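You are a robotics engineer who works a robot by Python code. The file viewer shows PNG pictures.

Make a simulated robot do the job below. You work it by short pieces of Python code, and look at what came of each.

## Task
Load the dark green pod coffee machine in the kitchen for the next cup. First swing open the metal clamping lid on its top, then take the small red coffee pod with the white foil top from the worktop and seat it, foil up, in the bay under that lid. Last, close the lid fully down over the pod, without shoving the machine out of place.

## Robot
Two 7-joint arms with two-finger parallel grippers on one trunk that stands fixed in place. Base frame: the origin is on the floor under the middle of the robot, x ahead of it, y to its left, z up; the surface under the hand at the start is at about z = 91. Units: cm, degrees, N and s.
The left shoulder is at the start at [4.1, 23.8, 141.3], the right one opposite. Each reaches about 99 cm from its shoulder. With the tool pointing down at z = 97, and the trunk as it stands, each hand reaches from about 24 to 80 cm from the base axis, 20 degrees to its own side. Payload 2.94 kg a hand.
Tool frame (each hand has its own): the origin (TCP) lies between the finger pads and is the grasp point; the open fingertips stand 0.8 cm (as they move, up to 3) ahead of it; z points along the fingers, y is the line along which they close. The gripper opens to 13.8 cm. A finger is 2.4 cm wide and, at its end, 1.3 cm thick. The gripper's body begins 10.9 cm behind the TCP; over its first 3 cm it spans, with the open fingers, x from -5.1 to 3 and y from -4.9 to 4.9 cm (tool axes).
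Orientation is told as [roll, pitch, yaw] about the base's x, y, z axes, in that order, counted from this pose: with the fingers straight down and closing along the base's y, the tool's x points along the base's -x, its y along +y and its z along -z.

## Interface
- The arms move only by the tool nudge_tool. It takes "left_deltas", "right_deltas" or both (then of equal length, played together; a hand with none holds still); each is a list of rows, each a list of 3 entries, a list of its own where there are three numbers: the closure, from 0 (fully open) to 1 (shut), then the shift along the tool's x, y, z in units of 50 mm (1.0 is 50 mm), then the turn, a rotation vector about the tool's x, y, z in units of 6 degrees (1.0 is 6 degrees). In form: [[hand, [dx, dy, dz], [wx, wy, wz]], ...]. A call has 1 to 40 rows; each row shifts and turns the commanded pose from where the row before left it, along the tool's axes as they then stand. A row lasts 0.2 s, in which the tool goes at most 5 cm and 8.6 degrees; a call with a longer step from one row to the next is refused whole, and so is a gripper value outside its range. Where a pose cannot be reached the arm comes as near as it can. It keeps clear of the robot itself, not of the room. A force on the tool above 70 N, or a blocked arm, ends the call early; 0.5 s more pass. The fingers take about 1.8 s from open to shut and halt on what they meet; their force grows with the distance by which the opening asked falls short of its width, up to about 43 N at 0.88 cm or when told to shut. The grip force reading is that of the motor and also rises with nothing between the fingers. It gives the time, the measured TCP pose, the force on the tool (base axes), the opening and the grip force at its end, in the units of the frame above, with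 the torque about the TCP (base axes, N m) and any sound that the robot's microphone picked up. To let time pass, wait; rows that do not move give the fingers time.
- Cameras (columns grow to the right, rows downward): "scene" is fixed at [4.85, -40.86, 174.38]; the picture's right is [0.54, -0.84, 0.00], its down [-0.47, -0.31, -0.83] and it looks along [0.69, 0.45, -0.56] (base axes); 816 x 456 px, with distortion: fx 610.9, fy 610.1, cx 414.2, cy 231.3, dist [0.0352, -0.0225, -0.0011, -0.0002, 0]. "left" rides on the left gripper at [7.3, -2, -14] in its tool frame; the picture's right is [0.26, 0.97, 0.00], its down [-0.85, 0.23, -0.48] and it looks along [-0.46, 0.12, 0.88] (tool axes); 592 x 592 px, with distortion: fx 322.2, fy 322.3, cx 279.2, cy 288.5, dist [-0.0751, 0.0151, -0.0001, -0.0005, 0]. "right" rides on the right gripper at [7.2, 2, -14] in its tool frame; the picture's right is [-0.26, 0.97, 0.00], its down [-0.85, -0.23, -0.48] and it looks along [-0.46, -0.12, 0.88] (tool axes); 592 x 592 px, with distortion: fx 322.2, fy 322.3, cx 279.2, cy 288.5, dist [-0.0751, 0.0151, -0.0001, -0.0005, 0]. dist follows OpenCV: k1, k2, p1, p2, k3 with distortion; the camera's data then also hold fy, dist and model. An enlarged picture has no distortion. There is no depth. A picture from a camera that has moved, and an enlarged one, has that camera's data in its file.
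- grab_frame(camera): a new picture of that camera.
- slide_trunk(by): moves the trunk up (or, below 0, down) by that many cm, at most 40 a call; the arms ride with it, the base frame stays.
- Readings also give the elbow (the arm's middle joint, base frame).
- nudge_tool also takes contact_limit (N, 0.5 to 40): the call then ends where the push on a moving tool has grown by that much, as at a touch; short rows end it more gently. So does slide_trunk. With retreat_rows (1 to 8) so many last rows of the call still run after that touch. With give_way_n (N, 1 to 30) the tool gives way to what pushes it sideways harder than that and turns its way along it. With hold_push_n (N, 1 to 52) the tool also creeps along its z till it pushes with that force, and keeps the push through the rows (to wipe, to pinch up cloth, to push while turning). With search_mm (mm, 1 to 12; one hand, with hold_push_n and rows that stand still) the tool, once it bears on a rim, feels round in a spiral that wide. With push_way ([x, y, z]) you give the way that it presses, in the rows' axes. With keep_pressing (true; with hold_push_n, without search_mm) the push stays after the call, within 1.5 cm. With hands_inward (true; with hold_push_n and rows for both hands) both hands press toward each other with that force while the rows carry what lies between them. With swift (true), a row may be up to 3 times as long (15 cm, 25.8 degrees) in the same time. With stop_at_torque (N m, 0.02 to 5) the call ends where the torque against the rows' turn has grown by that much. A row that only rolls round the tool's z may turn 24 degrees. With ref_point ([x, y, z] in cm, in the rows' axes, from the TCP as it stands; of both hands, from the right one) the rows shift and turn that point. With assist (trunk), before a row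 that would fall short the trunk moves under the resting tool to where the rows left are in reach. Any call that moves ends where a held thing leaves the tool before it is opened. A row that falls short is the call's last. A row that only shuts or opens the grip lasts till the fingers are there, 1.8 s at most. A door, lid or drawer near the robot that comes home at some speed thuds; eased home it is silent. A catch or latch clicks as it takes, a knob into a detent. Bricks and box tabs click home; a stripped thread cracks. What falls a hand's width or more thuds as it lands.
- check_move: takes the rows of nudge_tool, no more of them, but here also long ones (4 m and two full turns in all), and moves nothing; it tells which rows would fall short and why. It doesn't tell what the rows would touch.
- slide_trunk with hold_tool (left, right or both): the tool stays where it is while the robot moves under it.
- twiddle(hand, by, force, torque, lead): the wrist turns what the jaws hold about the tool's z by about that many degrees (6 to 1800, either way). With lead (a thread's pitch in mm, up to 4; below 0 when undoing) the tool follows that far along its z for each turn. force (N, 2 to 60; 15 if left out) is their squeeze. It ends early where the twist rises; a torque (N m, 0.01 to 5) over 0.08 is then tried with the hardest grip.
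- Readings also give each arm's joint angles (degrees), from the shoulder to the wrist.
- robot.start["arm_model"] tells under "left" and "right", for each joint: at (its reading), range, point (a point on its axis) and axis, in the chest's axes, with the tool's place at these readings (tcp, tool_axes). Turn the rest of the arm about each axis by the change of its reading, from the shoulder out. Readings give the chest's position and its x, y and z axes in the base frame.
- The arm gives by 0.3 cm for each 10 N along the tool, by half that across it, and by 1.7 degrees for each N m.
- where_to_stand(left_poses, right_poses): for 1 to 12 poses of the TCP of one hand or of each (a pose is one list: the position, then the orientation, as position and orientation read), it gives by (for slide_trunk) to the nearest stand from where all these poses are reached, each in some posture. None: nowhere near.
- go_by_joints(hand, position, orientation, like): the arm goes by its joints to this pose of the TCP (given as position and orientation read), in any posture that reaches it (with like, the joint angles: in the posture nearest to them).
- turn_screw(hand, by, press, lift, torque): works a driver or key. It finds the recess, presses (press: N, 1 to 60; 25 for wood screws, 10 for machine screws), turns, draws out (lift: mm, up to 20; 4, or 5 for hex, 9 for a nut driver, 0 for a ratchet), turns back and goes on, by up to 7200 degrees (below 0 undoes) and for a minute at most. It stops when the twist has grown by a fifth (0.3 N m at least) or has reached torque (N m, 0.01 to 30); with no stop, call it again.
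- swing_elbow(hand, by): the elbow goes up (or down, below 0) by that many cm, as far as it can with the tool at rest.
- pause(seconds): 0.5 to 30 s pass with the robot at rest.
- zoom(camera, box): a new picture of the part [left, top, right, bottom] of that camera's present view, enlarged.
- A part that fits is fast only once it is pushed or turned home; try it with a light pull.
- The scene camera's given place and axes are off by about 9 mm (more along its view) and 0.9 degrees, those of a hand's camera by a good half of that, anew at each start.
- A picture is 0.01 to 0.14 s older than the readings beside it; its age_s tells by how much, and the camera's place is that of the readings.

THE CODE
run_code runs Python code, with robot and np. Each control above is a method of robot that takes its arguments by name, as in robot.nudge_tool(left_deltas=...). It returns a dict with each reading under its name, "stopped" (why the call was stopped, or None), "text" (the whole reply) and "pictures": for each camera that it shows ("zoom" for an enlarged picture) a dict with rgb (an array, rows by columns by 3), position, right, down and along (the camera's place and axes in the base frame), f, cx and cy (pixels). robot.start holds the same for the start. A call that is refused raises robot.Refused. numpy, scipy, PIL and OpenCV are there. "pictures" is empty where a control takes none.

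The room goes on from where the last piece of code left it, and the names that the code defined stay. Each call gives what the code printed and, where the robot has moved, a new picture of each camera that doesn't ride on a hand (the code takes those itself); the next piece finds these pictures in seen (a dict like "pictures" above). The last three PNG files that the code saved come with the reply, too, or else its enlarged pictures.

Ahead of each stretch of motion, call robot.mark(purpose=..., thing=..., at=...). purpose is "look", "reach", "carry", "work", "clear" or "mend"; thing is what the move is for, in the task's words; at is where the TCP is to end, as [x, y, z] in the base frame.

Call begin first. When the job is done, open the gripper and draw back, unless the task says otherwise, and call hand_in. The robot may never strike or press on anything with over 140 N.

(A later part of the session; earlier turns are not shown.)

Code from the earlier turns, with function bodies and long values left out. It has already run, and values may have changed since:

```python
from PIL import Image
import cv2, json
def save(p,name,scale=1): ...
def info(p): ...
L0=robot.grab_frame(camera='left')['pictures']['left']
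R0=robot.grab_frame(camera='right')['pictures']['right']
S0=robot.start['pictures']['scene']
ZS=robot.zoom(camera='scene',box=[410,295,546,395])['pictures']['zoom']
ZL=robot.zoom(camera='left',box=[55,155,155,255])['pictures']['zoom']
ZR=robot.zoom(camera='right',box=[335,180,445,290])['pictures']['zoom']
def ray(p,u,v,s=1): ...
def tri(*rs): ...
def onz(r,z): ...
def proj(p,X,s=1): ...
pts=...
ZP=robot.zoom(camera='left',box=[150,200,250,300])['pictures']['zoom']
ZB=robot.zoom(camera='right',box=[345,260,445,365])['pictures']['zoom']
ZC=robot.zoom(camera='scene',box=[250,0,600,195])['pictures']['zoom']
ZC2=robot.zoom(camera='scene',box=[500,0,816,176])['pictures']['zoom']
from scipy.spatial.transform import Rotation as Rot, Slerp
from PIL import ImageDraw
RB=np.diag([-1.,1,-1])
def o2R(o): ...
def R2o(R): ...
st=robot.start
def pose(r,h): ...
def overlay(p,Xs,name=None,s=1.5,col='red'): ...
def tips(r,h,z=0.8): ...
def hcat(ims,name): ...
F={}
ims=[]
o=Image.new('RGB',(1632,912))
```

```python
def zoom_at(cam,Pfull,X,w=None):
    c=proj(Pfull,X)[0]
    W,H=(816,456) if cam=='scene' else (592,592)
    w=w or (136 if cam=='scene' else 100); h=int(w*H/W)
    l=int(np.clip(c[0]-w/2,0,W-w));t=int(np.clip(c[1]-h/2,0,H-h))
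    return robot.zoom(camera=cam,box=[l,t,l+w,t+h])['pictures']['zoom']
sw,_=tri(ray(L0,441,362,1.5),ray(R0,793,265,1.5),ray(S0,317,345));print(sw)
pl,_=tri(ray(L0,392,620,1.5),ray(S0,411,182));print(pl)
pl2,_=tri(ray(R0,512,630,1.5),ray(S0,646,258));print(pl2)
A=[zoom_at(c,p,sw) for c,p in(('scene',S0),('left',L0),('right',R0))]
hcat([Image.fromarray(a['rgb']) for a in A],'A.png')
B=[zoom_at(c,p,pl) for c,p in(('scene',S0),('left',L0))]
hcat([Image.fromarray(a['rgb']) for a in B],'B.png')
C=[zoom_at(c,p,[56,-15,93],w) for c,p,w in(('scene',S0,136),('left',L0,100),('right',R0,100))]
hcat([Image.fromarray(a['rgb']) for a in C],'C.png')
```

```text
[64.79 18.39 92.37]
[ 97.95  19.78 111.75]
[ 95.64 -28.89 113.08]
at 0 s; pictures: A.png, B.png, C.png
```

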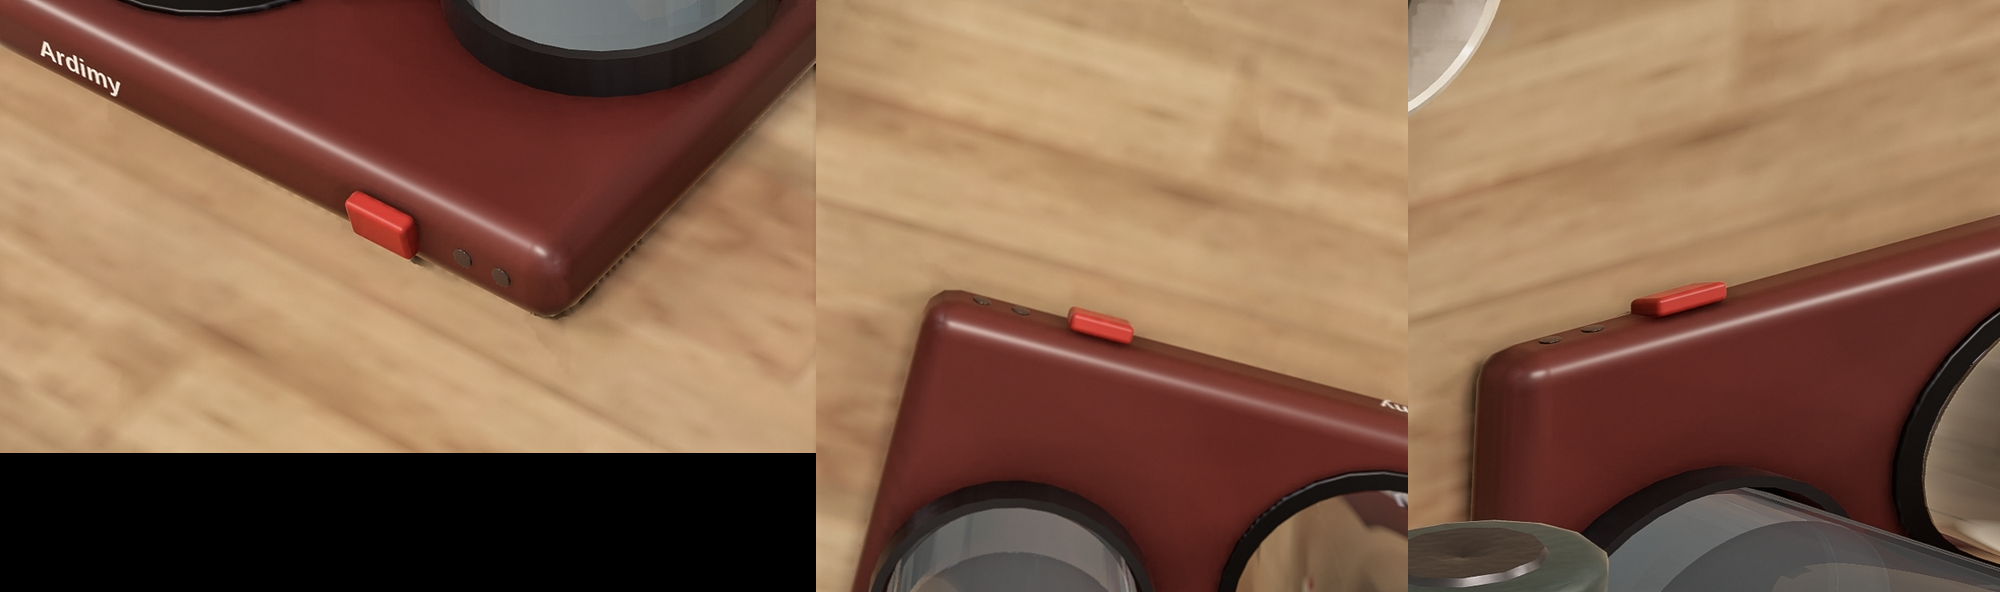

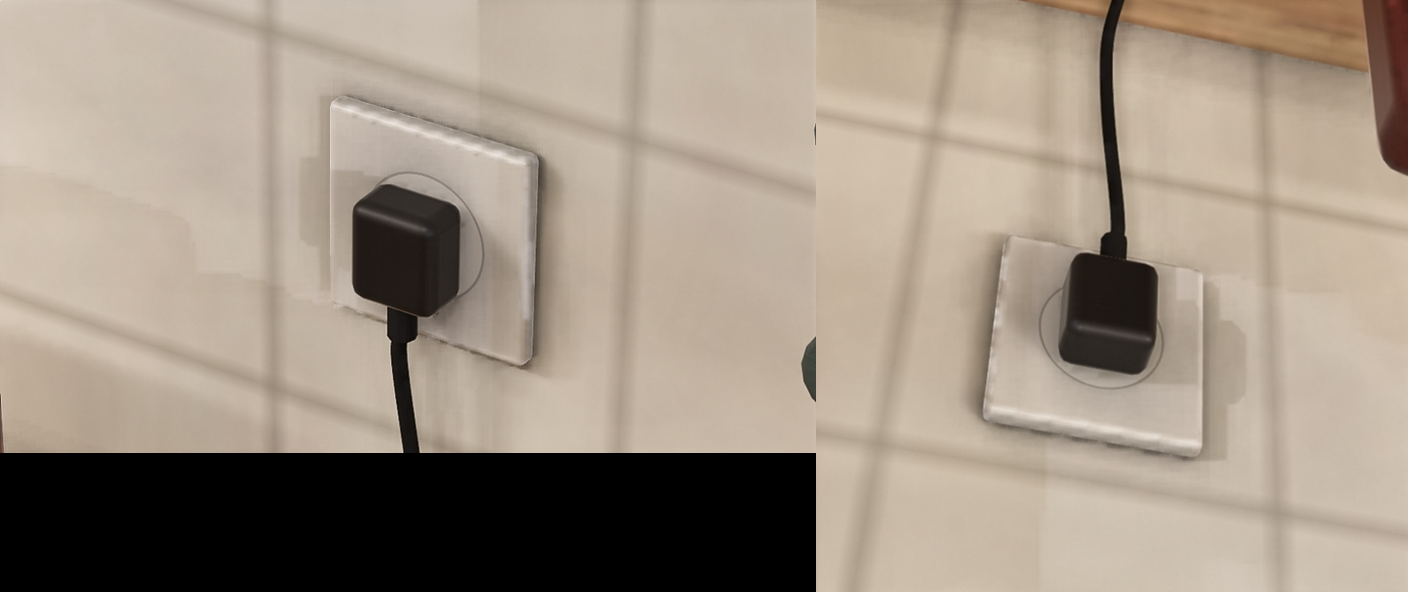

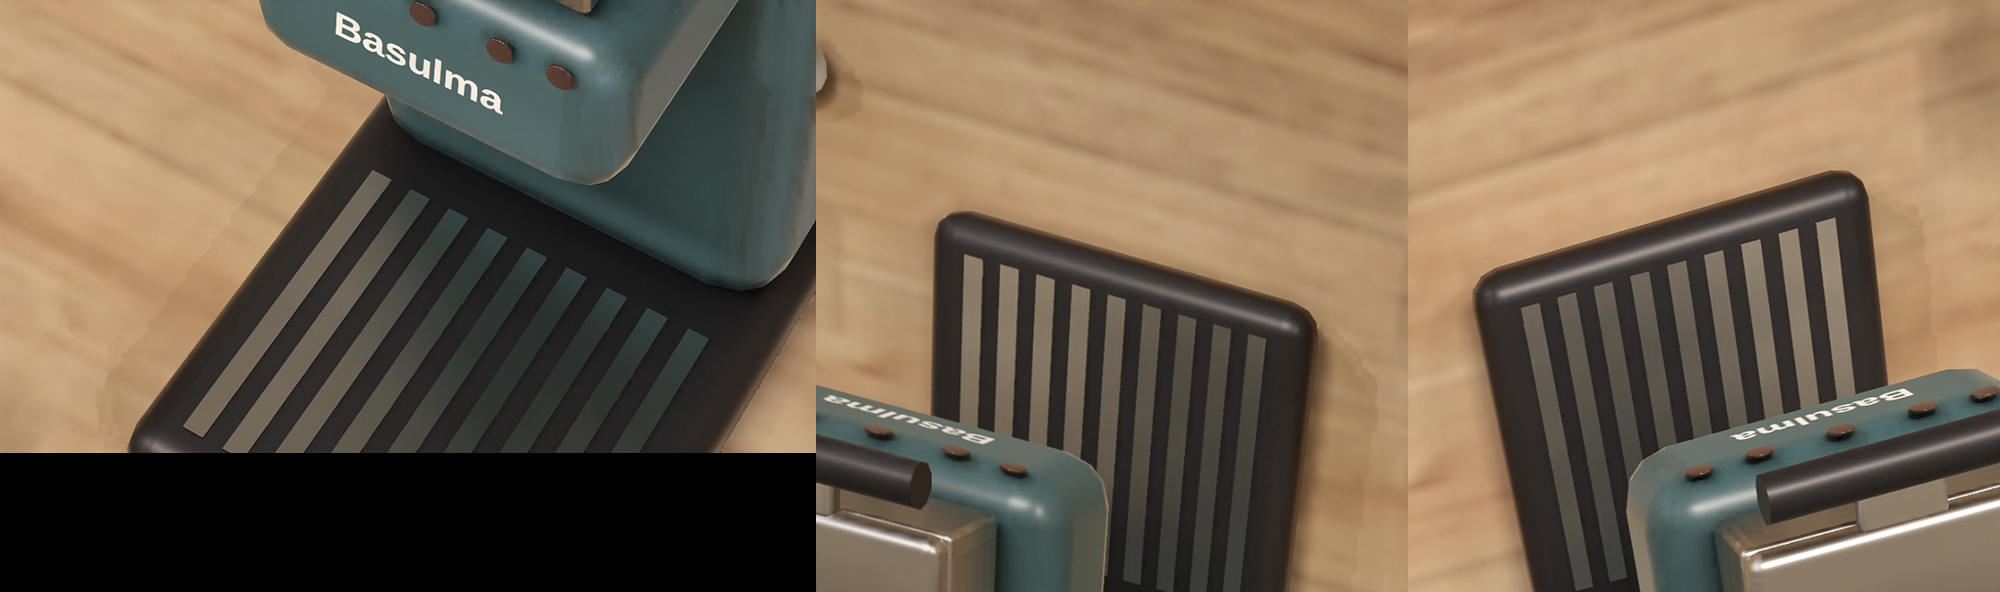

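```python
from scipy.optimize import least_squares
def camR(p):
    M=np.stack([p['right'],p['down'],p['along']],1).astype(float);U,_,V=np.linalg.svd(M);return U@V
OBS=[]  # (name, cam, o, Rc, dir_cam, sigma_rad)
def addobs(name,cam,p,u,v,s=1,sig=0.001):
    o,d=ray(p,u,v,s);Rc=camR(p);OBS.append((name,cam,o,Rc,Rc.T@d,sig))
FOBS=[] # finger corners
def addf(cam,p,u,v,s,r,h,sx,sy,sig):
    o,d=ray(p,u,v,s);Rc=camR(p);FOBS.append((cam,o,Rc,Rc.T@d,pose(r,h),sx,sy,sig))
CN=['scene','left','right']
for k,v in pts.items():
    for c,p,q in zip(CN,(ZS,ZL,ZR),v):
        if q: addobs(k,c,p,*q,1.5,0.0008 if k[:3] in('dot',) else 0.002)
for c,p,q in zip(CN,A,((462,258),(1021-816,311),(1592-1408,329))): addobs('d1',c,p,*q)
for c,p,q in zip(CN,A,((500,277),(982-816,301),(1550-1408,340))): addobs('d2',c,p,*q)
for n,qq in {'t1':((269,33),(1277-816,516)),'t2':((636,138),(880-816,444)),'t3':((274,395),(1268-816,203)),'t4':((399,343),(1115-816,236))}.items():
    for c,p,q in zip(CN,B,qq): addobs(n,c,p,*q,1,0.002)
for c,p,q in zip(CN,C,((183,428),(1266-816,339),(1835-1408,218))): addobs('g1',c,p,*q)
for c,p,q in zip(CN[1:],C[1:],((965-816,255),(1521-1408,309))): addobs('g2',c,p,*q)
addobs('g3','scene',C[0],709,339);addobs('g3','right',ZR,34,376,1.5)
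addobs('S','scene',ZS,720,30,1.5);addobs('S','right',ZB,627,325,1.5)
addobs('L','scene',ZS,921,128,1.5);addobs('L','right',ZB,354,365,1.5)
addobs('pod_e','scene',ZS,271,438,1.5);addobs('pod_e','left',ZP,449,453,1.5)
addf('right',F['right',0],356,378,1.25,st,'right',-1,-1,.004);addf('right',F['right',0],203,98,1.25,st,'right',1,-1,.004)
addf('right',F['right',1],382,357,1.25,st,'right',-1,1,.004);addf('right',F['right',1],356,14,1.25,st,'right',1,1,.004)
addf('left',F['left',0],356,550,1.25,st,'left',-1,-1,.004);addf('left',F['left',0],382,228,1.25,st,'left',1,-1,.004)
addf('left',F['left',1],322,507,1.25,st,'left',-1,1,.004);addf('left',F['left',1],463,248,1.25,st,'left',1,1,.004)
addf('scene',F['s','right',0],360,380,1,st,'right',1,-1,.0015)
addf('scene',F['s','right',1],402,290,1,st,'right',-1,1,.0015);addf('scene',F['s','right',1],336,362,1,st,'right',1,1,.0015)
addf('scene',F['s','left',0],330,337,1,st,'left',1,-1,.0015)
addf('scene',F['s','left',1],409,293,1,st,'left',-1,1,.0015);addf('scene',F['s','left',1],317,333,1,st,'left',1,1,.0015)
CAL={}
def BA(verbose=True):
    names=sorted({o[0] for o in OBS if sum(1 for q in OBS if q[0]==o[0])>1})
    X0=[tri(*[(o[2],o[3]@o[4]) for o in OBS if o[0]==n])[0] for n in names]
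    def res(x):
        cal={c:(x[6*i:6*i+3],Rot.from_rotvec(x[6*i+3:6*i+6]).as_matrix()) for i,c in enumerate(CN)}
        r=[]
        for i,c in enumerate(CN):
            k=1 if c=='scene' else .6
            r+=list(x[6*i:6*i+3]/(np.array([.6,.6,.9])*k))+list(x[6*i+3:6*i+6]/np.radians(.6*k))
        fw,fg,fz=x[18:21];r+=[(fw-1.2)/.1,(fg-6.9)/.15,(fz-.75)/.15]
        def e(c,o,Rc,dc,X,sig):
            t,dR=cal[c];v=dR.T@(Rc.T@(X-o)-t);v/=np.linalg.norm(v);return list((v-dc)/sig)
        for n,c,o,Rc,dc,sig in OBS:
            if n in names:
                j=names.index(n);r+=e(c,o,Rc,dc,x[21+3*j:24+3*j],sig)
        for c,o,Rc,dc,(P,R),sx,sy,sig in FOBS: r+=e(c,o,Rc,dc,P+R@np.array([sx*fw,sy*fg,fz]),sig)
        return np.array(r)
    x0=np.r_[np.zeros(18),1.2,6.9,.8,np.ravel(X0)]
    s=least_squares(res,x0,loss='soft_l1',f_scale=2,x_scale='jac')
    x=s.x;sd=np.sqrt(np.diag(np.linalg.inv(s.jac.T@s.jac)))
    for i,c in enumerate(CN):
        CAL[c]=(x[6*i:6*i+3],Rot.from_rotvec(x[6*i+3:6*i+6]).as_matrix());print(c,x[6*i:6*i+3],np.degrees(x[6*i+3:6*i+6]))
    print('finger',x[18:21],'cost',s.cost)
    rr=np.linalg.norm(res(x)[21:].reshape(-1,3),axis=1);used=[o for o in OBS if o[0] in names]
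    W={n:x[21+3*j:24+3*j] for j,n in enumerate(names)}
    if verbose:
        for j,n in enumerate(names):print(n,W[n],sd[21+3*j:24+3*j],np.array([rr[i] for i,o in enumerate(used) if o[0]==n]))
        print(rr[len(used):])
    return W
def fix(p,c):
    t,dR=CAL[c];Rc=camR(p);q=dict(p);q['position']=np.array(p['position'])+Rc@t;R=Rc@dR
    q['right'],q['down'],q['along']=R.T;return q
W=BA()
```

```text
scene [-0.19  0.2   0.27] [ 0.14  0.73 -0.46]
left [-0.12 -0.57  0.08] [ 0.03  0.04 -0.18]
right [0.27 0.68 0.68] [0.3  0.2  0.46]
finger [1.22 6.98 0.69] cost 10.236374809297473
L [ 73.61 -17.49 111.34] [0.44 0.18 0.57] [0.79 0.42]
S [ 74.01 -12.36 111.5 ] [0.45 0.23 0.57] [0.29 0.17]
barL [ 56.75 -12.13 114.46] [0.17 0.11 0.3 ] [0.59 0.11 0.36]
barR [ 56.76 -18.22 114.53] [0.18 0.11 0.32] [0.31 0.27 0.18]
boxFLbot [ 58.1  -11.66 111.2 ] [0.22 0.15 0.37] [0.16 0.1 ]
boxFLtop [ 58.12 -11.68 113.88] [0.18 0.12 0.31] [0.05 0.17 0.18]
boxFRbot [ 58.2  -18.72 111.24] [0.27 0.16 0.55] [0.26 0.14]
boxFRtop [ 58.14 -18.65 113.9 ] [0.19 0.11 0.33] [0.37 0.34 0.08]
d1 [65.45 14.86 92.51] [0.31 0.24 0.54] [0.14 0.01 0.1 ]
d2 [65.45 13.36 92.54] [0.31 0.24 0.53] [0.14 0.1  0.13]
dot2 [ 57.02 -13.2  110.11] [0.17 0.1  0.3 ] [0.56 0.08 0.31]
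dot3 [ 57.02 -15.2  110.14] [0.18 0.1  0.31] [0.25 0.04 0.15]
dot4 [ 57.01 -17.21 110.16] [0.18 0.1  0.31] [0.3  0.22 0.07]
dotL [ 57.06 -11.69 110.14] [0.17 0.1  0.3 ] [0.11 0.07 0.07]
dotR [ 57.07 -18.71 110.17] [0.18 0.09 0.32] [0.41 0.17 0.28]
g1 [ 55.2  -10.16  93.32] [0.24 0.14 0.46] [0.28 0.1  0.25]
g2 [ 55.25 -20.37  93.34] [0.25 0.13 0.52] [0. 0.]
g3 [ 65.04 -20.36  93.39] [0.34 0.16 0.62] [0.07 0.05]
lidBL [ 68.01 -11.65 114.43] [0.49 0.3  0.71] [0.06 0.03]
lidBR [ 67.78 -18.57 114.72] [0.24 0.12 0.35] [0.09 0.49 0.45]
lidFL [ 58.24 -11.69 114.44] [0.21 0.14 0.35] [0.56 0.34]
lidFR [ 58.21 -18.6  114.59] [0.18 0.11 0.32] [0.55 0.26 0.39]
pod_e [72.35 -1.69 93.57] [0.35 0.18 0.56] [0.18 0.11]
t1 [102.88  27.47 115.37] [1.18 0.55 0.86] [0.44 0.25]
t2 [102.89  12.31 115.41] [0.88 0.28 0.68] [0.28 0.16]
t3 [103.24  27.64  99.71] [1.19 0.59 1.11] [0.43 0.26]
t4 [100.26  20.07 106.07] [0.98 0.41 0.88] [0.34 0.2 ]
[0.41 0.19 0.58 0.52 0.85 0.4  0.36 0.45 0.05 0.11 0.21 0.42 0.16 0.23]
at 0 s; pictures: none, as the robot has not moved
```

```python
CMD={h:pose(st,h) for h in('left','right')}
GR={'left':0.,'right':0.}
def clos(gap): return float(np.clip(1-gap/13.8,0,1))
def rows_from(P,R,poses,grips):
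    rows=[]
    for (P2,R2),g in zip(poses,grips):
        rows.append([float(g),[float(a) for a in R.T@(P2-P)/5],[float(a) for a in np.degrees(Rot.from_matrix(R.T@R2).as_rotvec())/6]])
        P,R=P2,R2
    return rows
def ease(n):
    t=np.arange(1,n+1)/n;return (1-np.cos(np.pi*t))/2
def bez(ctrl,t):
    c=[np.array(a,float) for a in ctrl]
    while len(c)>1:c=[a*(1-t)+b*t for a,b in zip(c,c[1:])]
    return c[0]
def path(P,R,P2,R2,n,via=(),rot_end=1.):
    sl=Slerp([0,1],Rot.from_matrix([R,R2]))
    tr=(1-np.cos(np.pi*np.minimum(1,np.arange(1,n+1)/n/rot_end)))/2
    return [(bez([P,*via,P2],t),sl(min(1,u)).as_matrix()) for t,u in zip(ease(n),tr)]
def show(r,hs=('left','right')):
    print('t',r.get('clock'),'stopped',r['stopped'])
    for h in hs: print(h,{k[len(h)+1:]:v for k,v in r.items() if k.startswith(h+'_')})
    for l in r['text'].split('\n'):
        if not l.startswith(('left_','right_','clock','chest axes')): print('  ',l)
def run(h,poses,grips,**kw):
    if np.isscalar(grips):grips=[grips]*len(poses)
    rows=rows_from(*CMD[h],poses,grips)
    r=robot.nudge_tool(**{h+'_deltas':rows},**kw)
    CMD[h]=poses[-1] if not r['stopped'] else pose(r,h);GR[h]=grips[-1]
    global last;last=r
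    show(r,(h,));print('cmd',poses[-1][0],R2o(poses[-1][1]))
    return r
BAR=np.array([56.75,-15.18,114.5]);HINGE=np.array([67.8,-15.18,114.2])
def Ry(a): return Rot.from_euler('y',a,degrees=True).as_matrix()
def barpos(a): return HINGE+Ry(a)@(BAR-HINGE)
BT=np.array([0.15,0,2.1])
def lidpose(a,p0=-55,k=0.2):
    R=o2R([0,p0+k*a,0]);return barpos(a)-R@BT,R
Pg,Rg=lidpose(0);Ppre=Pg-4.5*Rg[:,2]
print(Pg,Ppre,barpos(90))
ps=path(*CMD['right'],Ppre,Rg,14,via=[Ppre-7*Rg[:,2]+[0,0,3]])
allp=ps+[lidpose(a) for a in range(0,111,10)]
c=robot.check_move(right_deltas=rows_from(*CMD['right'],allp,[0.3]*len(allp)));print(c)
```

```text
[ 55.12 -15.18 115.83] [ 51.43 -15.18 118.41] [ 68.1  -15.18 125.25]
{'stopped': None, 'text': 'every row is in reach', 'every row is in reach': '', 'pictures': {}}
at 0 s; pictures: scene
```

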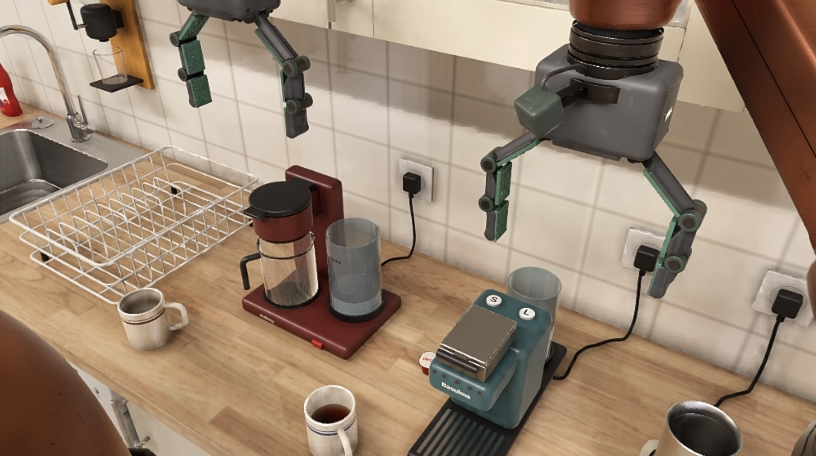

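```python
robot.mark(purpose='reach',thing='metal clamping lid',at=[float(a) for a in Pg])
r=run('right',ps,list(np.minimum(1,np.arange(1,15)/10)*clos(8.0)))
r1=r
R1=robot.grab_frame(camera='right')['pictures']['right']
ZR1=zoom_at('right',R1,BAR+[0,0,-1],240)
ZS1=robot.zoom(camera='scene',box=[370,290,570,402])['pictures']['zoom']
Xs=np.array([W[k] for k in W if k[:3] in('bar','dot','box','lid')]+list(tips(r,'right',2.7)))
overlay(fix(R1,'right'),Xs,'a.png');overlay(fix(ZR1,'right'),Xs,'b.png',2);overlay(fix(ZS1,'scene'),Xs,'c.png')
```

```text
t 3.4 stopped None
right {'position': [51.15, -15.03, 118.4], 'orientation': [0.2, -55.0, -0.1], 'wrist_force': [0.5, 0.8, 0.2], 'ft_torque': [0.02, -0.02, 0.03], 'finger_gap': 8.06, 'grasp_force': 0.0, 'joint angles': [80.7, 61.8, -76.0, 139.3, -145.3, 89.2, -81.6], 'elbow': [33.07, -48.49, 142.88]}
   right joints allow a turn about the tool's z of: [300.0, -170.0]
   trunk travel left (down, up): [-55.0, 18.4]
   chest position: [0.49, -0.04, 138.01]
cmd [ 51.43 -15.18 118.41] [  0. -55.   0.]
at 3 s; pictures: scene, a.png, b.png, c.png
```

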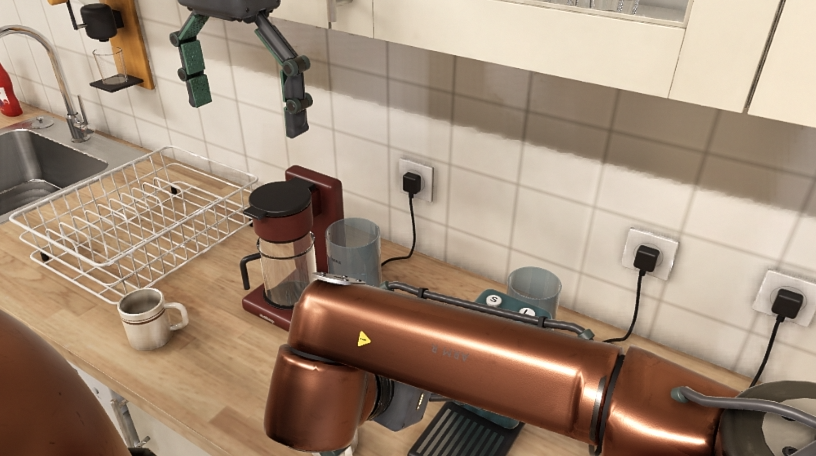

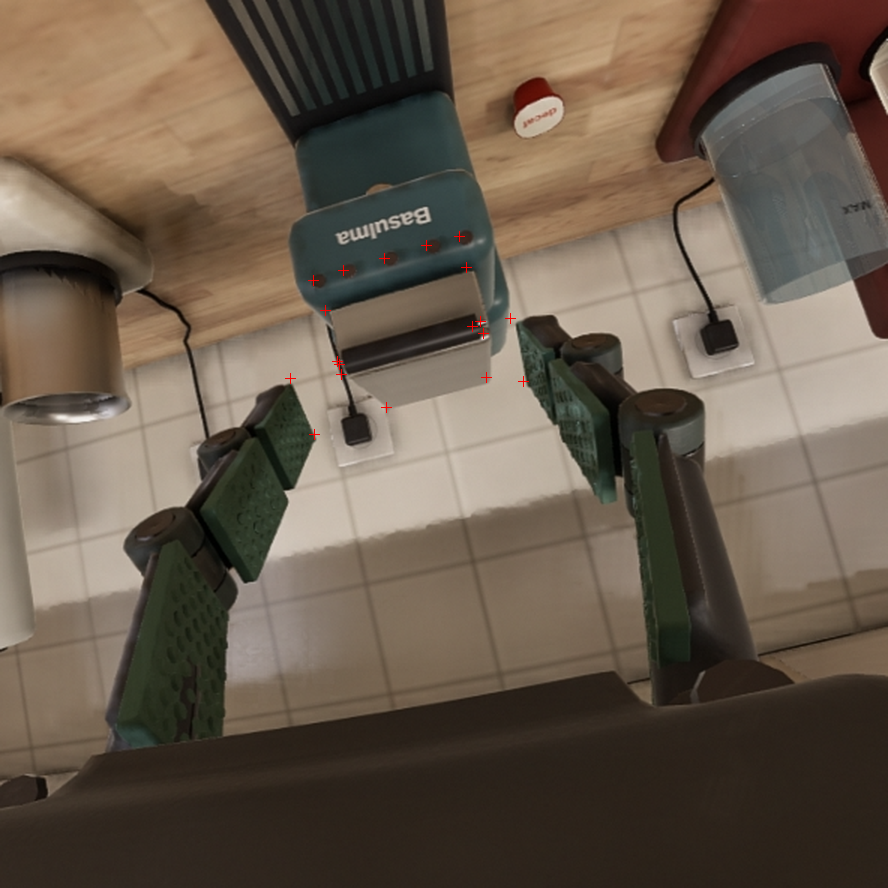

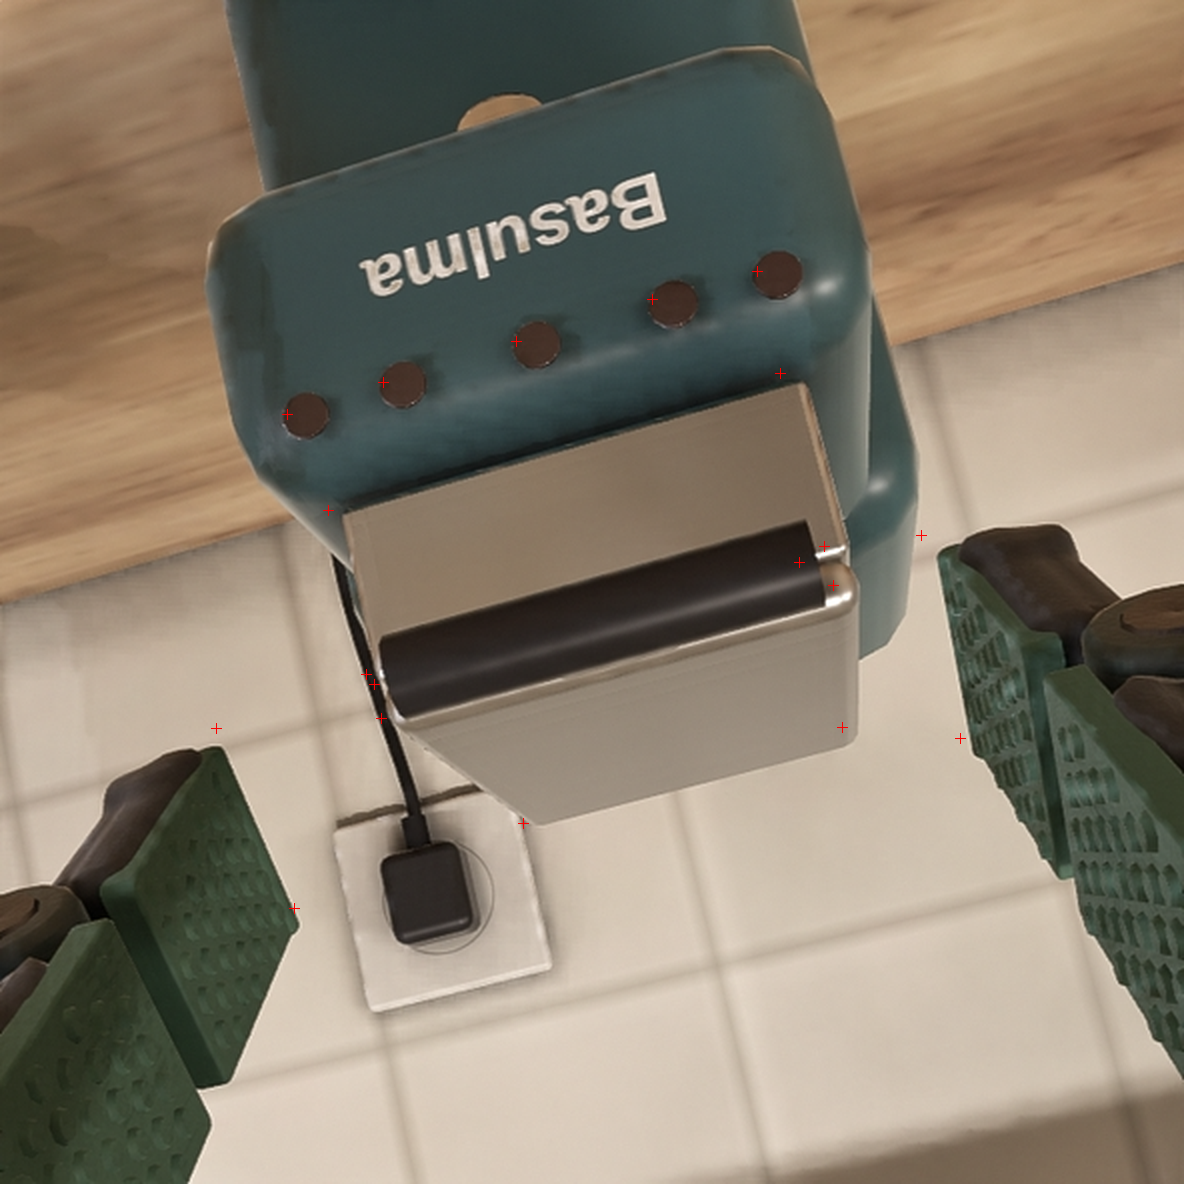

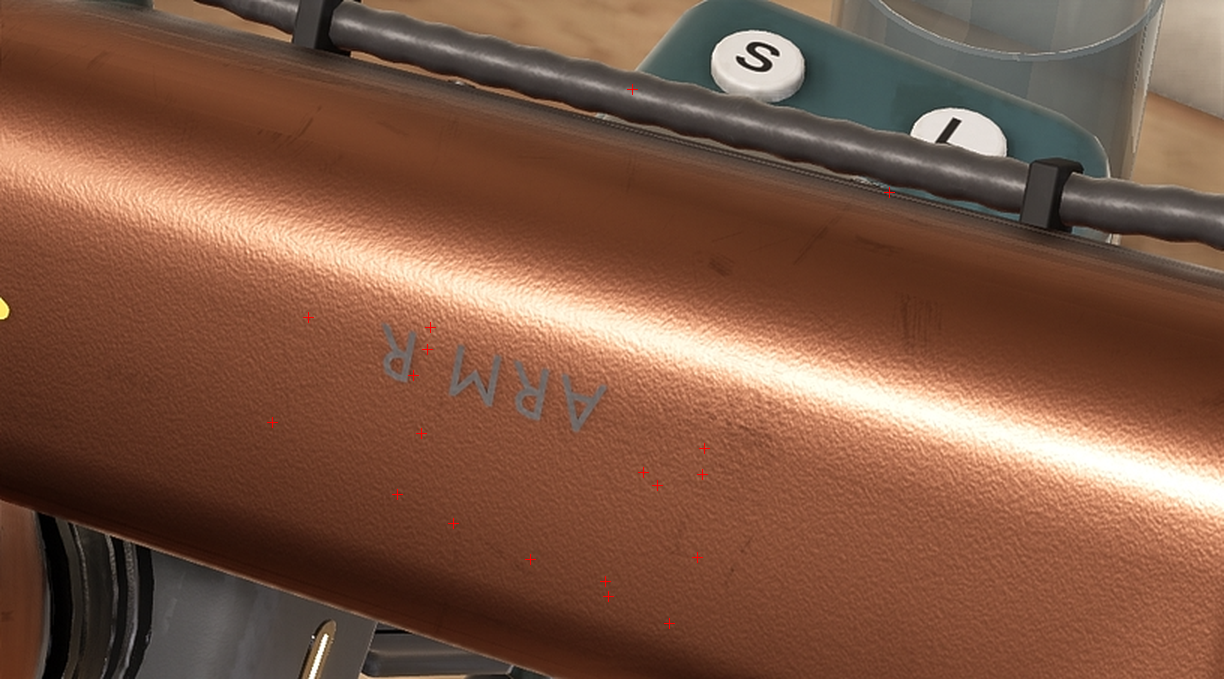

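```python
for k,q in {'dotL':(778,275),'dot2':(674,305),'dot3':(537,346),'dot4':(403,386),'dotR':(306,416),'barR':(393,679),'barL':(818,564),'boxFLbot':(806,383),'boxFRbot':(343,515),'lidBL':(856,741),'lidBR':(535,824)}.items():
    addobs(k,'right',ZR1,*q,2,0.001 if k[:3]=='dot' else 0.003)
L1=robot.grab_frame(camera='left')['pictures']['left']
ZL1=zoom_at('left',L1,BAR+[-1,0,0],120)
ZRP=zoom_at('right',R1,W['pod_e'],100)
W=BA()
Xs=np.array([W[k] for k in W if k[:3] in('bar','dot','box','lid')]+list(tips(r1,'right',2.5)))
overlay(fix(ZL1,'left'),Xs,'a.png',2);overlay(fix(ZR1,'right'),Xs,'b.png',2);overlay(fix(ZRP,'right'),W['pod_e'],'c.png')
print(info(L1))
```

```text
scene [0.29 0.36 0.47] [ 0.37  0.3  -0.37]
left [-0.22 -0.53 -0.02] [-0.    0.35 -0.22]
right [0.07 0.74 0.59] [0.3  0.76 0.37]
finger [1.22 6.98 0.59] cost 16.957913671966477
L [ 73.77 -17.11 111.34] [0.34 0.13 0.41] [0.56 0.31]
S [ 74.17 -11.94 111.5 ] [0.35 0.17 0.43] [0.25 0.14]
barL [ 56.75 -11.9  114.6 ] [0.14 0.06 0.09] [0.53 0.28 0.47 0.11]
barR [ 56.82 -17.98 114.58] [0.13 0.06 0.09] [0.08 0.52 0.18 0.26]
boxFLbot [ 58.06 -11.36 111.49] [0.17 0.07 0.11] [0.64 0.13 0.31]
boxFLtop [ 58.11 -11.45 114.07] [0.15 0.08 0.17] [0.1  0.14 0.12]
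boxFRbot [ 58.2  -18.5  111.45] [0.16 0.07 0.11] [0.11 0.24 0.14]
boxFRtop [ 58.18 -18.42 114.02] [0.15 0.08 0.18] [0.48 0.4  0.13]
d1 [65.21 15.09 93.19] [0.23 0.13 0.26] [0.62 0.19 0.44]
d2 [65.21 13.6  93.19] [0.23 0.13 0.25] [0.62 0.26 0.4 ]
dot2 [ 57.02 -12.93 110.31] [0.13 0.04 0.06] [0.25 0.2  0.82 0.43]
dot3 [ 57.03 -14.95 110.32] [0.13 0.04 0.06] [0.21 0.17 0.46 0.16]
dot4 [ 57.03 -16.96 110.33] [0.13 0.05 0.06] [0.2  0.32 0.2  0.14]
dotL [ 57.05 -11.42 110.31] [0.13 0.04 0.06] [0.48 0.48 0.15 0.38]
dotR [ 57.1  -18.46 110.32] [0.13 0.05 0.07] [0.72 0.56 0.43 0.2 ]
g1 [55.18 -9.83 93.64] [0.2  0.07 0.19] [0.35 0.11 0.31]
g2 [ 55.29 -20.03  93.55] [0.19 0.08 0.24] [0.18 0.15]
g3 [ 65.1  -19.94  93.56] [0.27 0.1  0.4 ] [0.12 0.08]
lidBL [ 67.88 -11.4  114.83] [0.18 0.09 0.12] [0.62 0.33 0.56]
lidBR [ 67.79 -18.27 114.88] [0.15 0.08 0.11] [0.2  0.83 0.72 0.4 ]
lidFL [ 58.24 -11.46 114.61] [0.18 0.12 0.24] [0.62 0.37]
lidFR [ 58.24 -18.36 114.7 ] [0.15 0.08 0.18] [0.48 0.23 0.35]
pod_e [72.18 -1.33 93.99] [0.25 0.09 0.27] [0.12 0.08]
t1 [102.16  27.56 116.01] [0.95 0.42 0.65] [0.32 0.18]
t2 [102.37  12.57 115.87] [0.72 0.21 0.5 ] [0.41 0.24]
t3 [102.5   27.8  100.51] [0.93 0.43 0.82] [0.42 0.26]
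t4 [ 99.66  20.29 106.7 ] [0.78 0.3  0.65] [0.29 0.17]
[0.65 0.61 0.68 0.82 0.87 0.53 0.58 0.53 0.92 0.42 0.46 0.72 0.89 0.52]
{'position': array([ 42.72,   8.46, 159.88]), 'right': array([-0.26,  0.96, -0.  ]), 'down': array([0.85, 0.23, 0.48]), 'along': array([ 0.46,  0.13, -0.88]), 'f': 322.2, 'cx': 279.2, 'cy': 288.5, 'fy': 322.3, 'dist': array([-0.08,  0.02, -0.  , -0.  ,  0.  ]), 'model': 'radial', 'age_s': 0.04}
at 3 s; pictures: a.png, b.png, c.png
```

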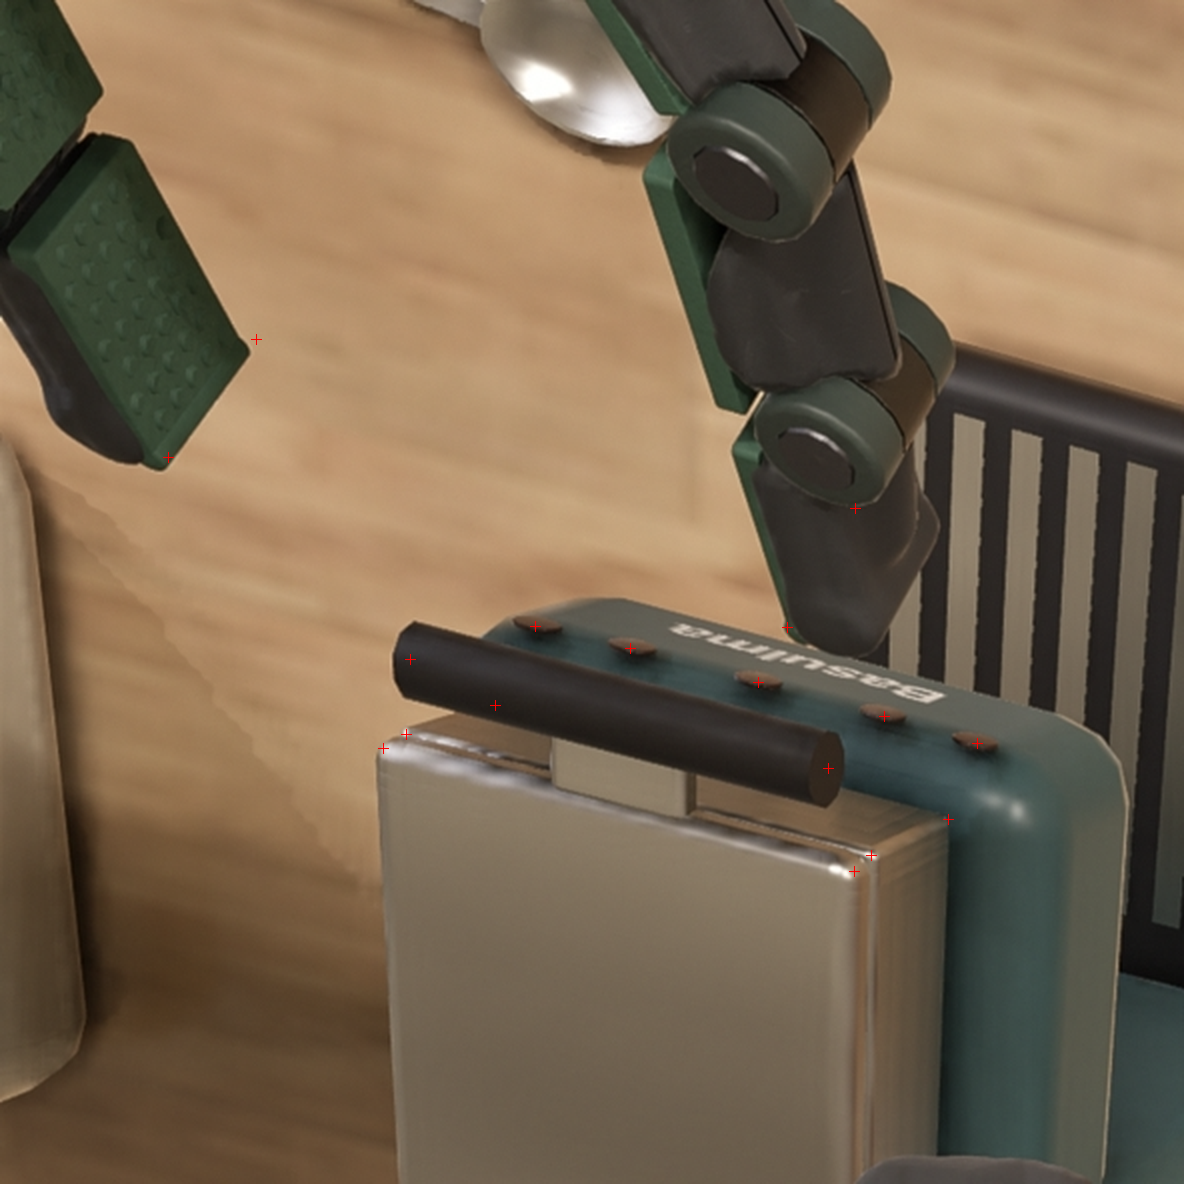

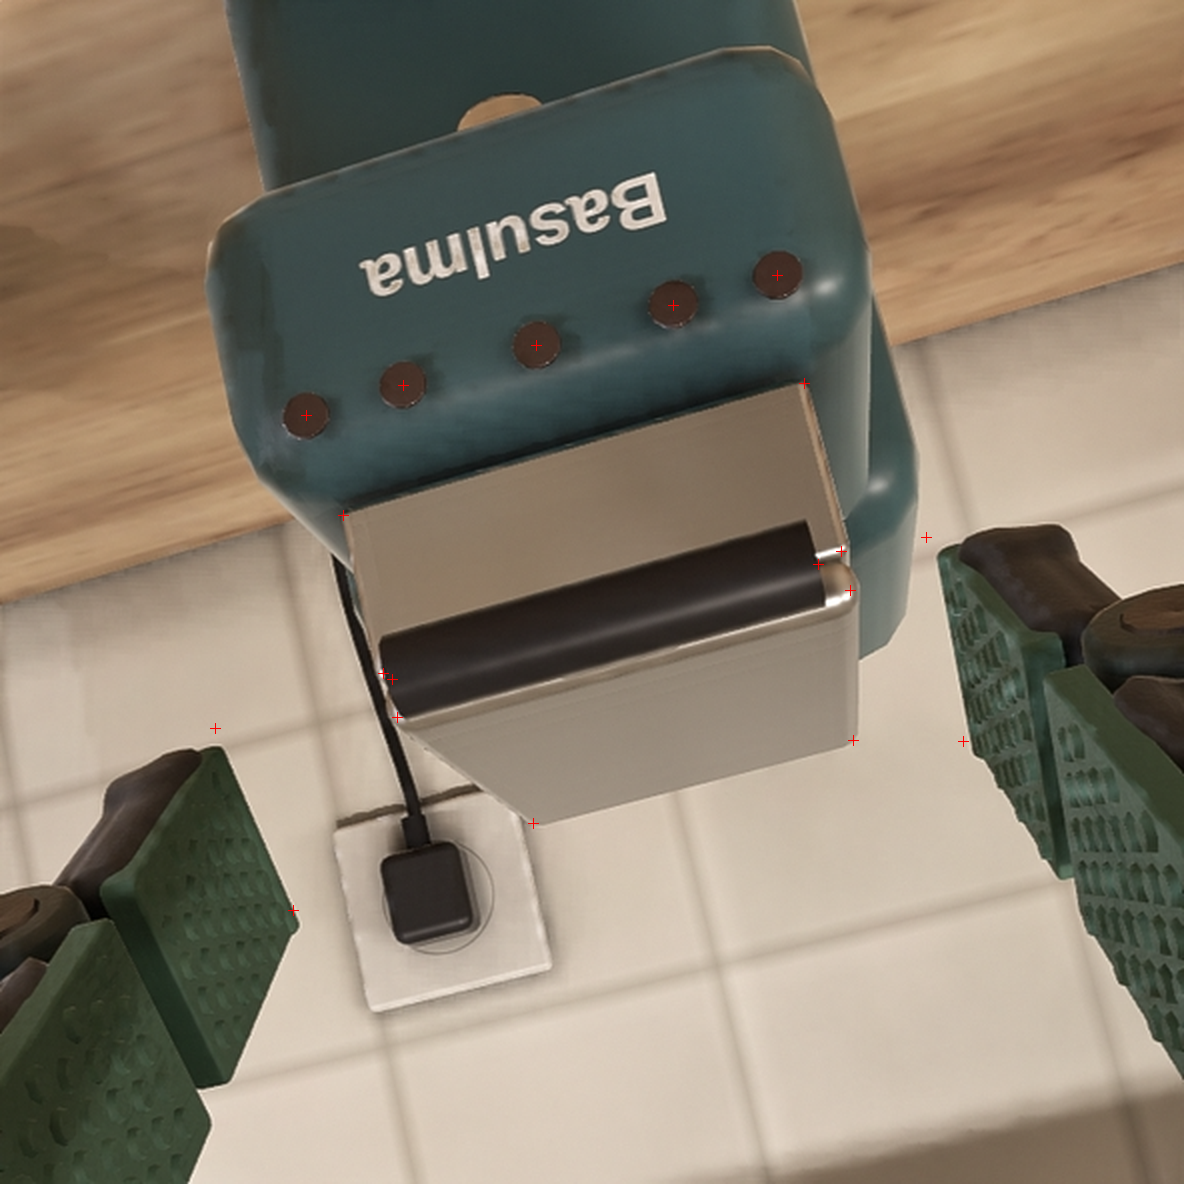

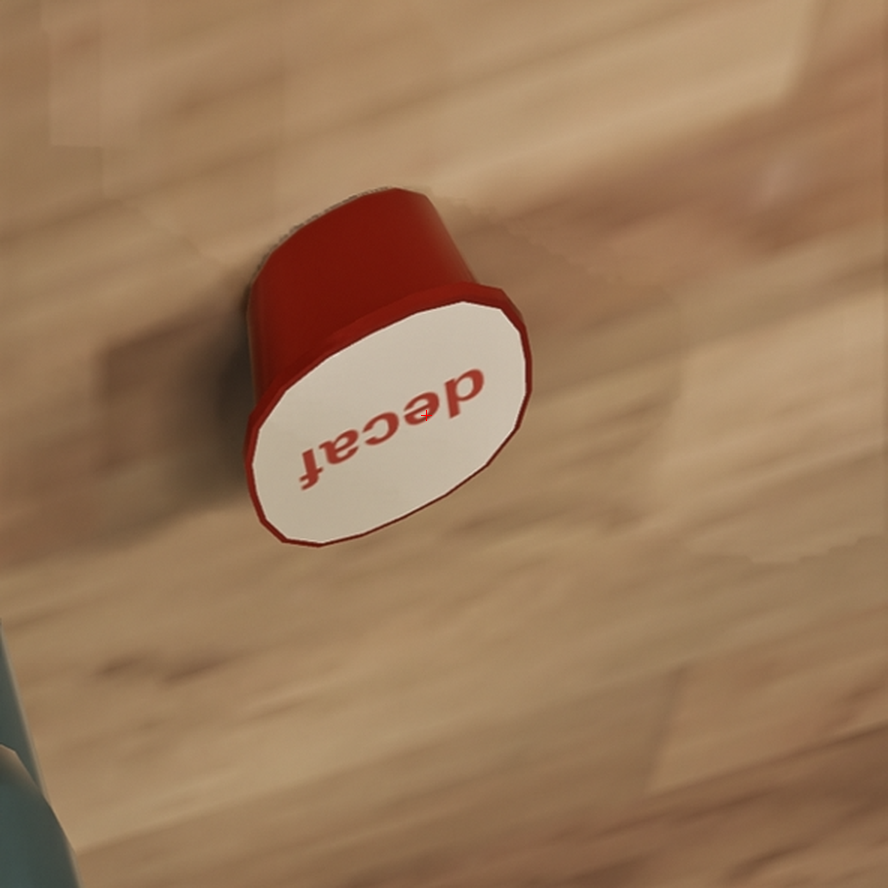

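```python
P,R=pose(r1,'right')
for a,b in(((163,469),(298,926)),((250,351),(219,747)),((786,632),(973,755))):
    X,e=tri(ray(fix(ZL1,'left'),*a,2),ray(fix(ZR1,'right'),*b,2));print(X,e,R.T@(X-P))
def ortho(p,c,z,half=4,n=600):
    # image: up = +x, left = +y
    g=np.linspace(half,-half,n);Y,X=np.meshgrid(g+c[1],g+c[0])
    uv=proj(p,np.stack([X.ravel(),Y.ravel(),np.full(n*n,z)],1)).astype(np.float32).reshape(n,n,2)
    return Image.fromarray(cv2.remap(p['rgb'],uv[...,0],uv[...,1],cv2.INTER_CUBIC))
def foil(p,z,c):
    im=np.array(ortho(p,c,z)).astype(int)
    m=((im[...,2]>0.75*im[...,0])&(im[...,2]>110)).astype(np.uint8)
    cs,_=cv2.findContours(m,cv2.RETR_EXTERNAL,cv2.CHAIN_APPROX_NONE);k=max(cs,key=cv2.contourArea)
    M=cv2.moments(k);u0,v0=M['m10']/M['m00'],M['m01']/M['m00'];s=8/599
    d=-(k[:,0,::-1]-[v0,u0])*s;ang=np.arctan2(d[:,1],d[:,0]);rad=np.hypot(*d.T)
    co=np.linalg.lstsq(np.stack([ang*0+1,np.cos(4*ang),np.sin(4*ang),np.cos(2*ang),np.sin(2*ang)],1),rad,rcond=None)[0]
    print('centre',c[0]+4-v0*s,c[1]+4-u0*s,'r',rad.min(),rad.max(),co,'corner dir',np.degrees(np.arctan2(co[2],co[1]))/4)
pc=[72.2,-1.8]
foil(fix(ZRP,'right'),94,pc);foil(fix(ZP,'left'),94,pc)
hcat([ortho(fix(ZRP,'right'),pc,94),ortho(fix(ZP,'left'),pc,94),ortho(fix(ZS,'scene'),pc,94)],'a.png')
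hcat([ortho(fix(ZRP,'right'),pc,91.1),ortho(fix(ZP,'left'),pc,91.1),ortho(fix(ZS,'scene'),pc,91.1)],'b.png')
```

```text
[ 54.02 -19.06 118.1 ] [0.022975599256752043, 0.022975599256770892] [-1.4  -4.04  2.51]
[ 52.65 -19.08 116.13] [0.030367354752777208, 0.030367354752773173] [ 1.   -4.06  2.52]
[ 53.9  -10.93 118.13] [0.0021396493523183962, 0.0021396493523159247] [-1.36  4.09  2.41]
centre 72.18314575514081 -1.897761747682952 r 1.9602572551256539 2.130844540804372 [ 2.04 -0.04 -0.06  0.   -0.  ] corner dir -31.711170491822415
centre 72.39401386769921 -1.813195352446951 r 1.970695132738568 2.1395925869868826 [ 2.05 -0.04 -0.06 -0.    0.  ] corner dir -31.778028411553695
at 3 s; pictures: a.png, b.png
```

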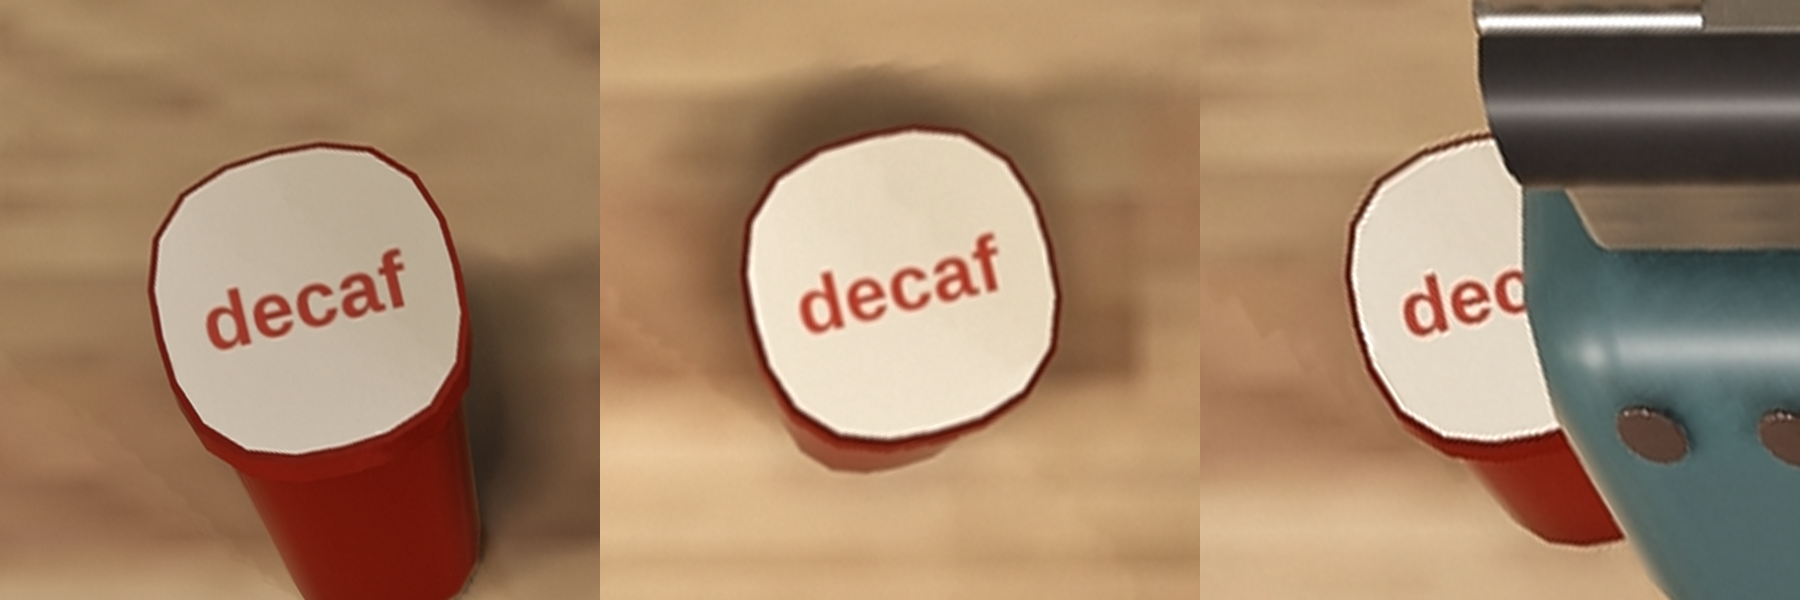

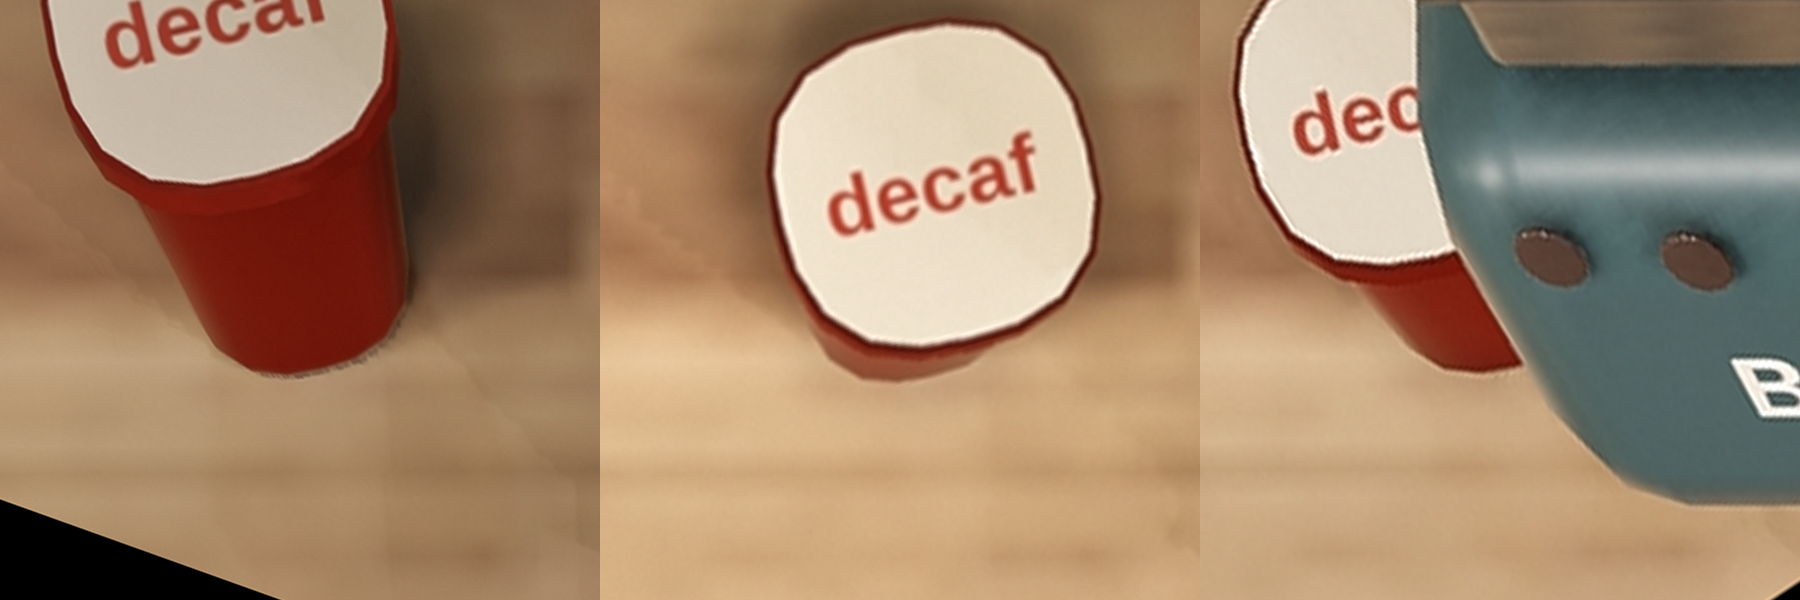

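```python
BAR=np.array([56.78,-14.95,114.58]);HINGE=np.array([67.75,-14.88,114.4])
BT=np.array([-0.05,0,2.15])
CMD['right']=pose(r1,'right')
Pg,Rg=lidpose(0)
robot.mark(purpose='reach',thing='metal clamping lid',at=[float(a) for a in Pg])
r2=run('right',path(*CMD['right'],Pg,Rg,5),clos(7.2))
R2=robot.grab_frame(camera='right')['pictures']['right']
ZR2=zoom_at('right',R2,BAR+[0,0,-1],240)
ZL2=zoom_at('left',L1,BAR+[-1,0,0],110)
Xs=np.array([W[k] for k in W if k[:3] in('bar','dot')]+list(tips(r2,'right',2.65)))
overlay(fix(ZL2,'left'),Xs,'a.png',1.5);overlay(fix(ZR2,'right'),Xs,'b.png',1.5)
```

```text
t 4.7 stopped None
right {'position': [55.13, -14.85, 115.66], 'orientation': [0.1, -55.0, -0.1], 'wrist_force': [0.1, -0.7, 0.9], 'ft_torque': [0.0, 0.01, 0.06], 'finger_gap': 7.25, 'grasp_force': 0.3, 'joint angles': [78.3, 60.3, -78.1, 132.5, -149.3, 83.7, -83.9], 'elbow': [33.55, -48.32, 141.33]}
   right joints allow a turn about the tool's z of: [300.0, -160.0]
   trunk travel left (down, up): [-55.0, 18.4]
   chest position: [0.51, -0.04, 138.01]
cmd [ 54.99 -14.95 115.77] [  0. -55.  -0.]
at 5 s; pictures: scene, a.png, b.png
```

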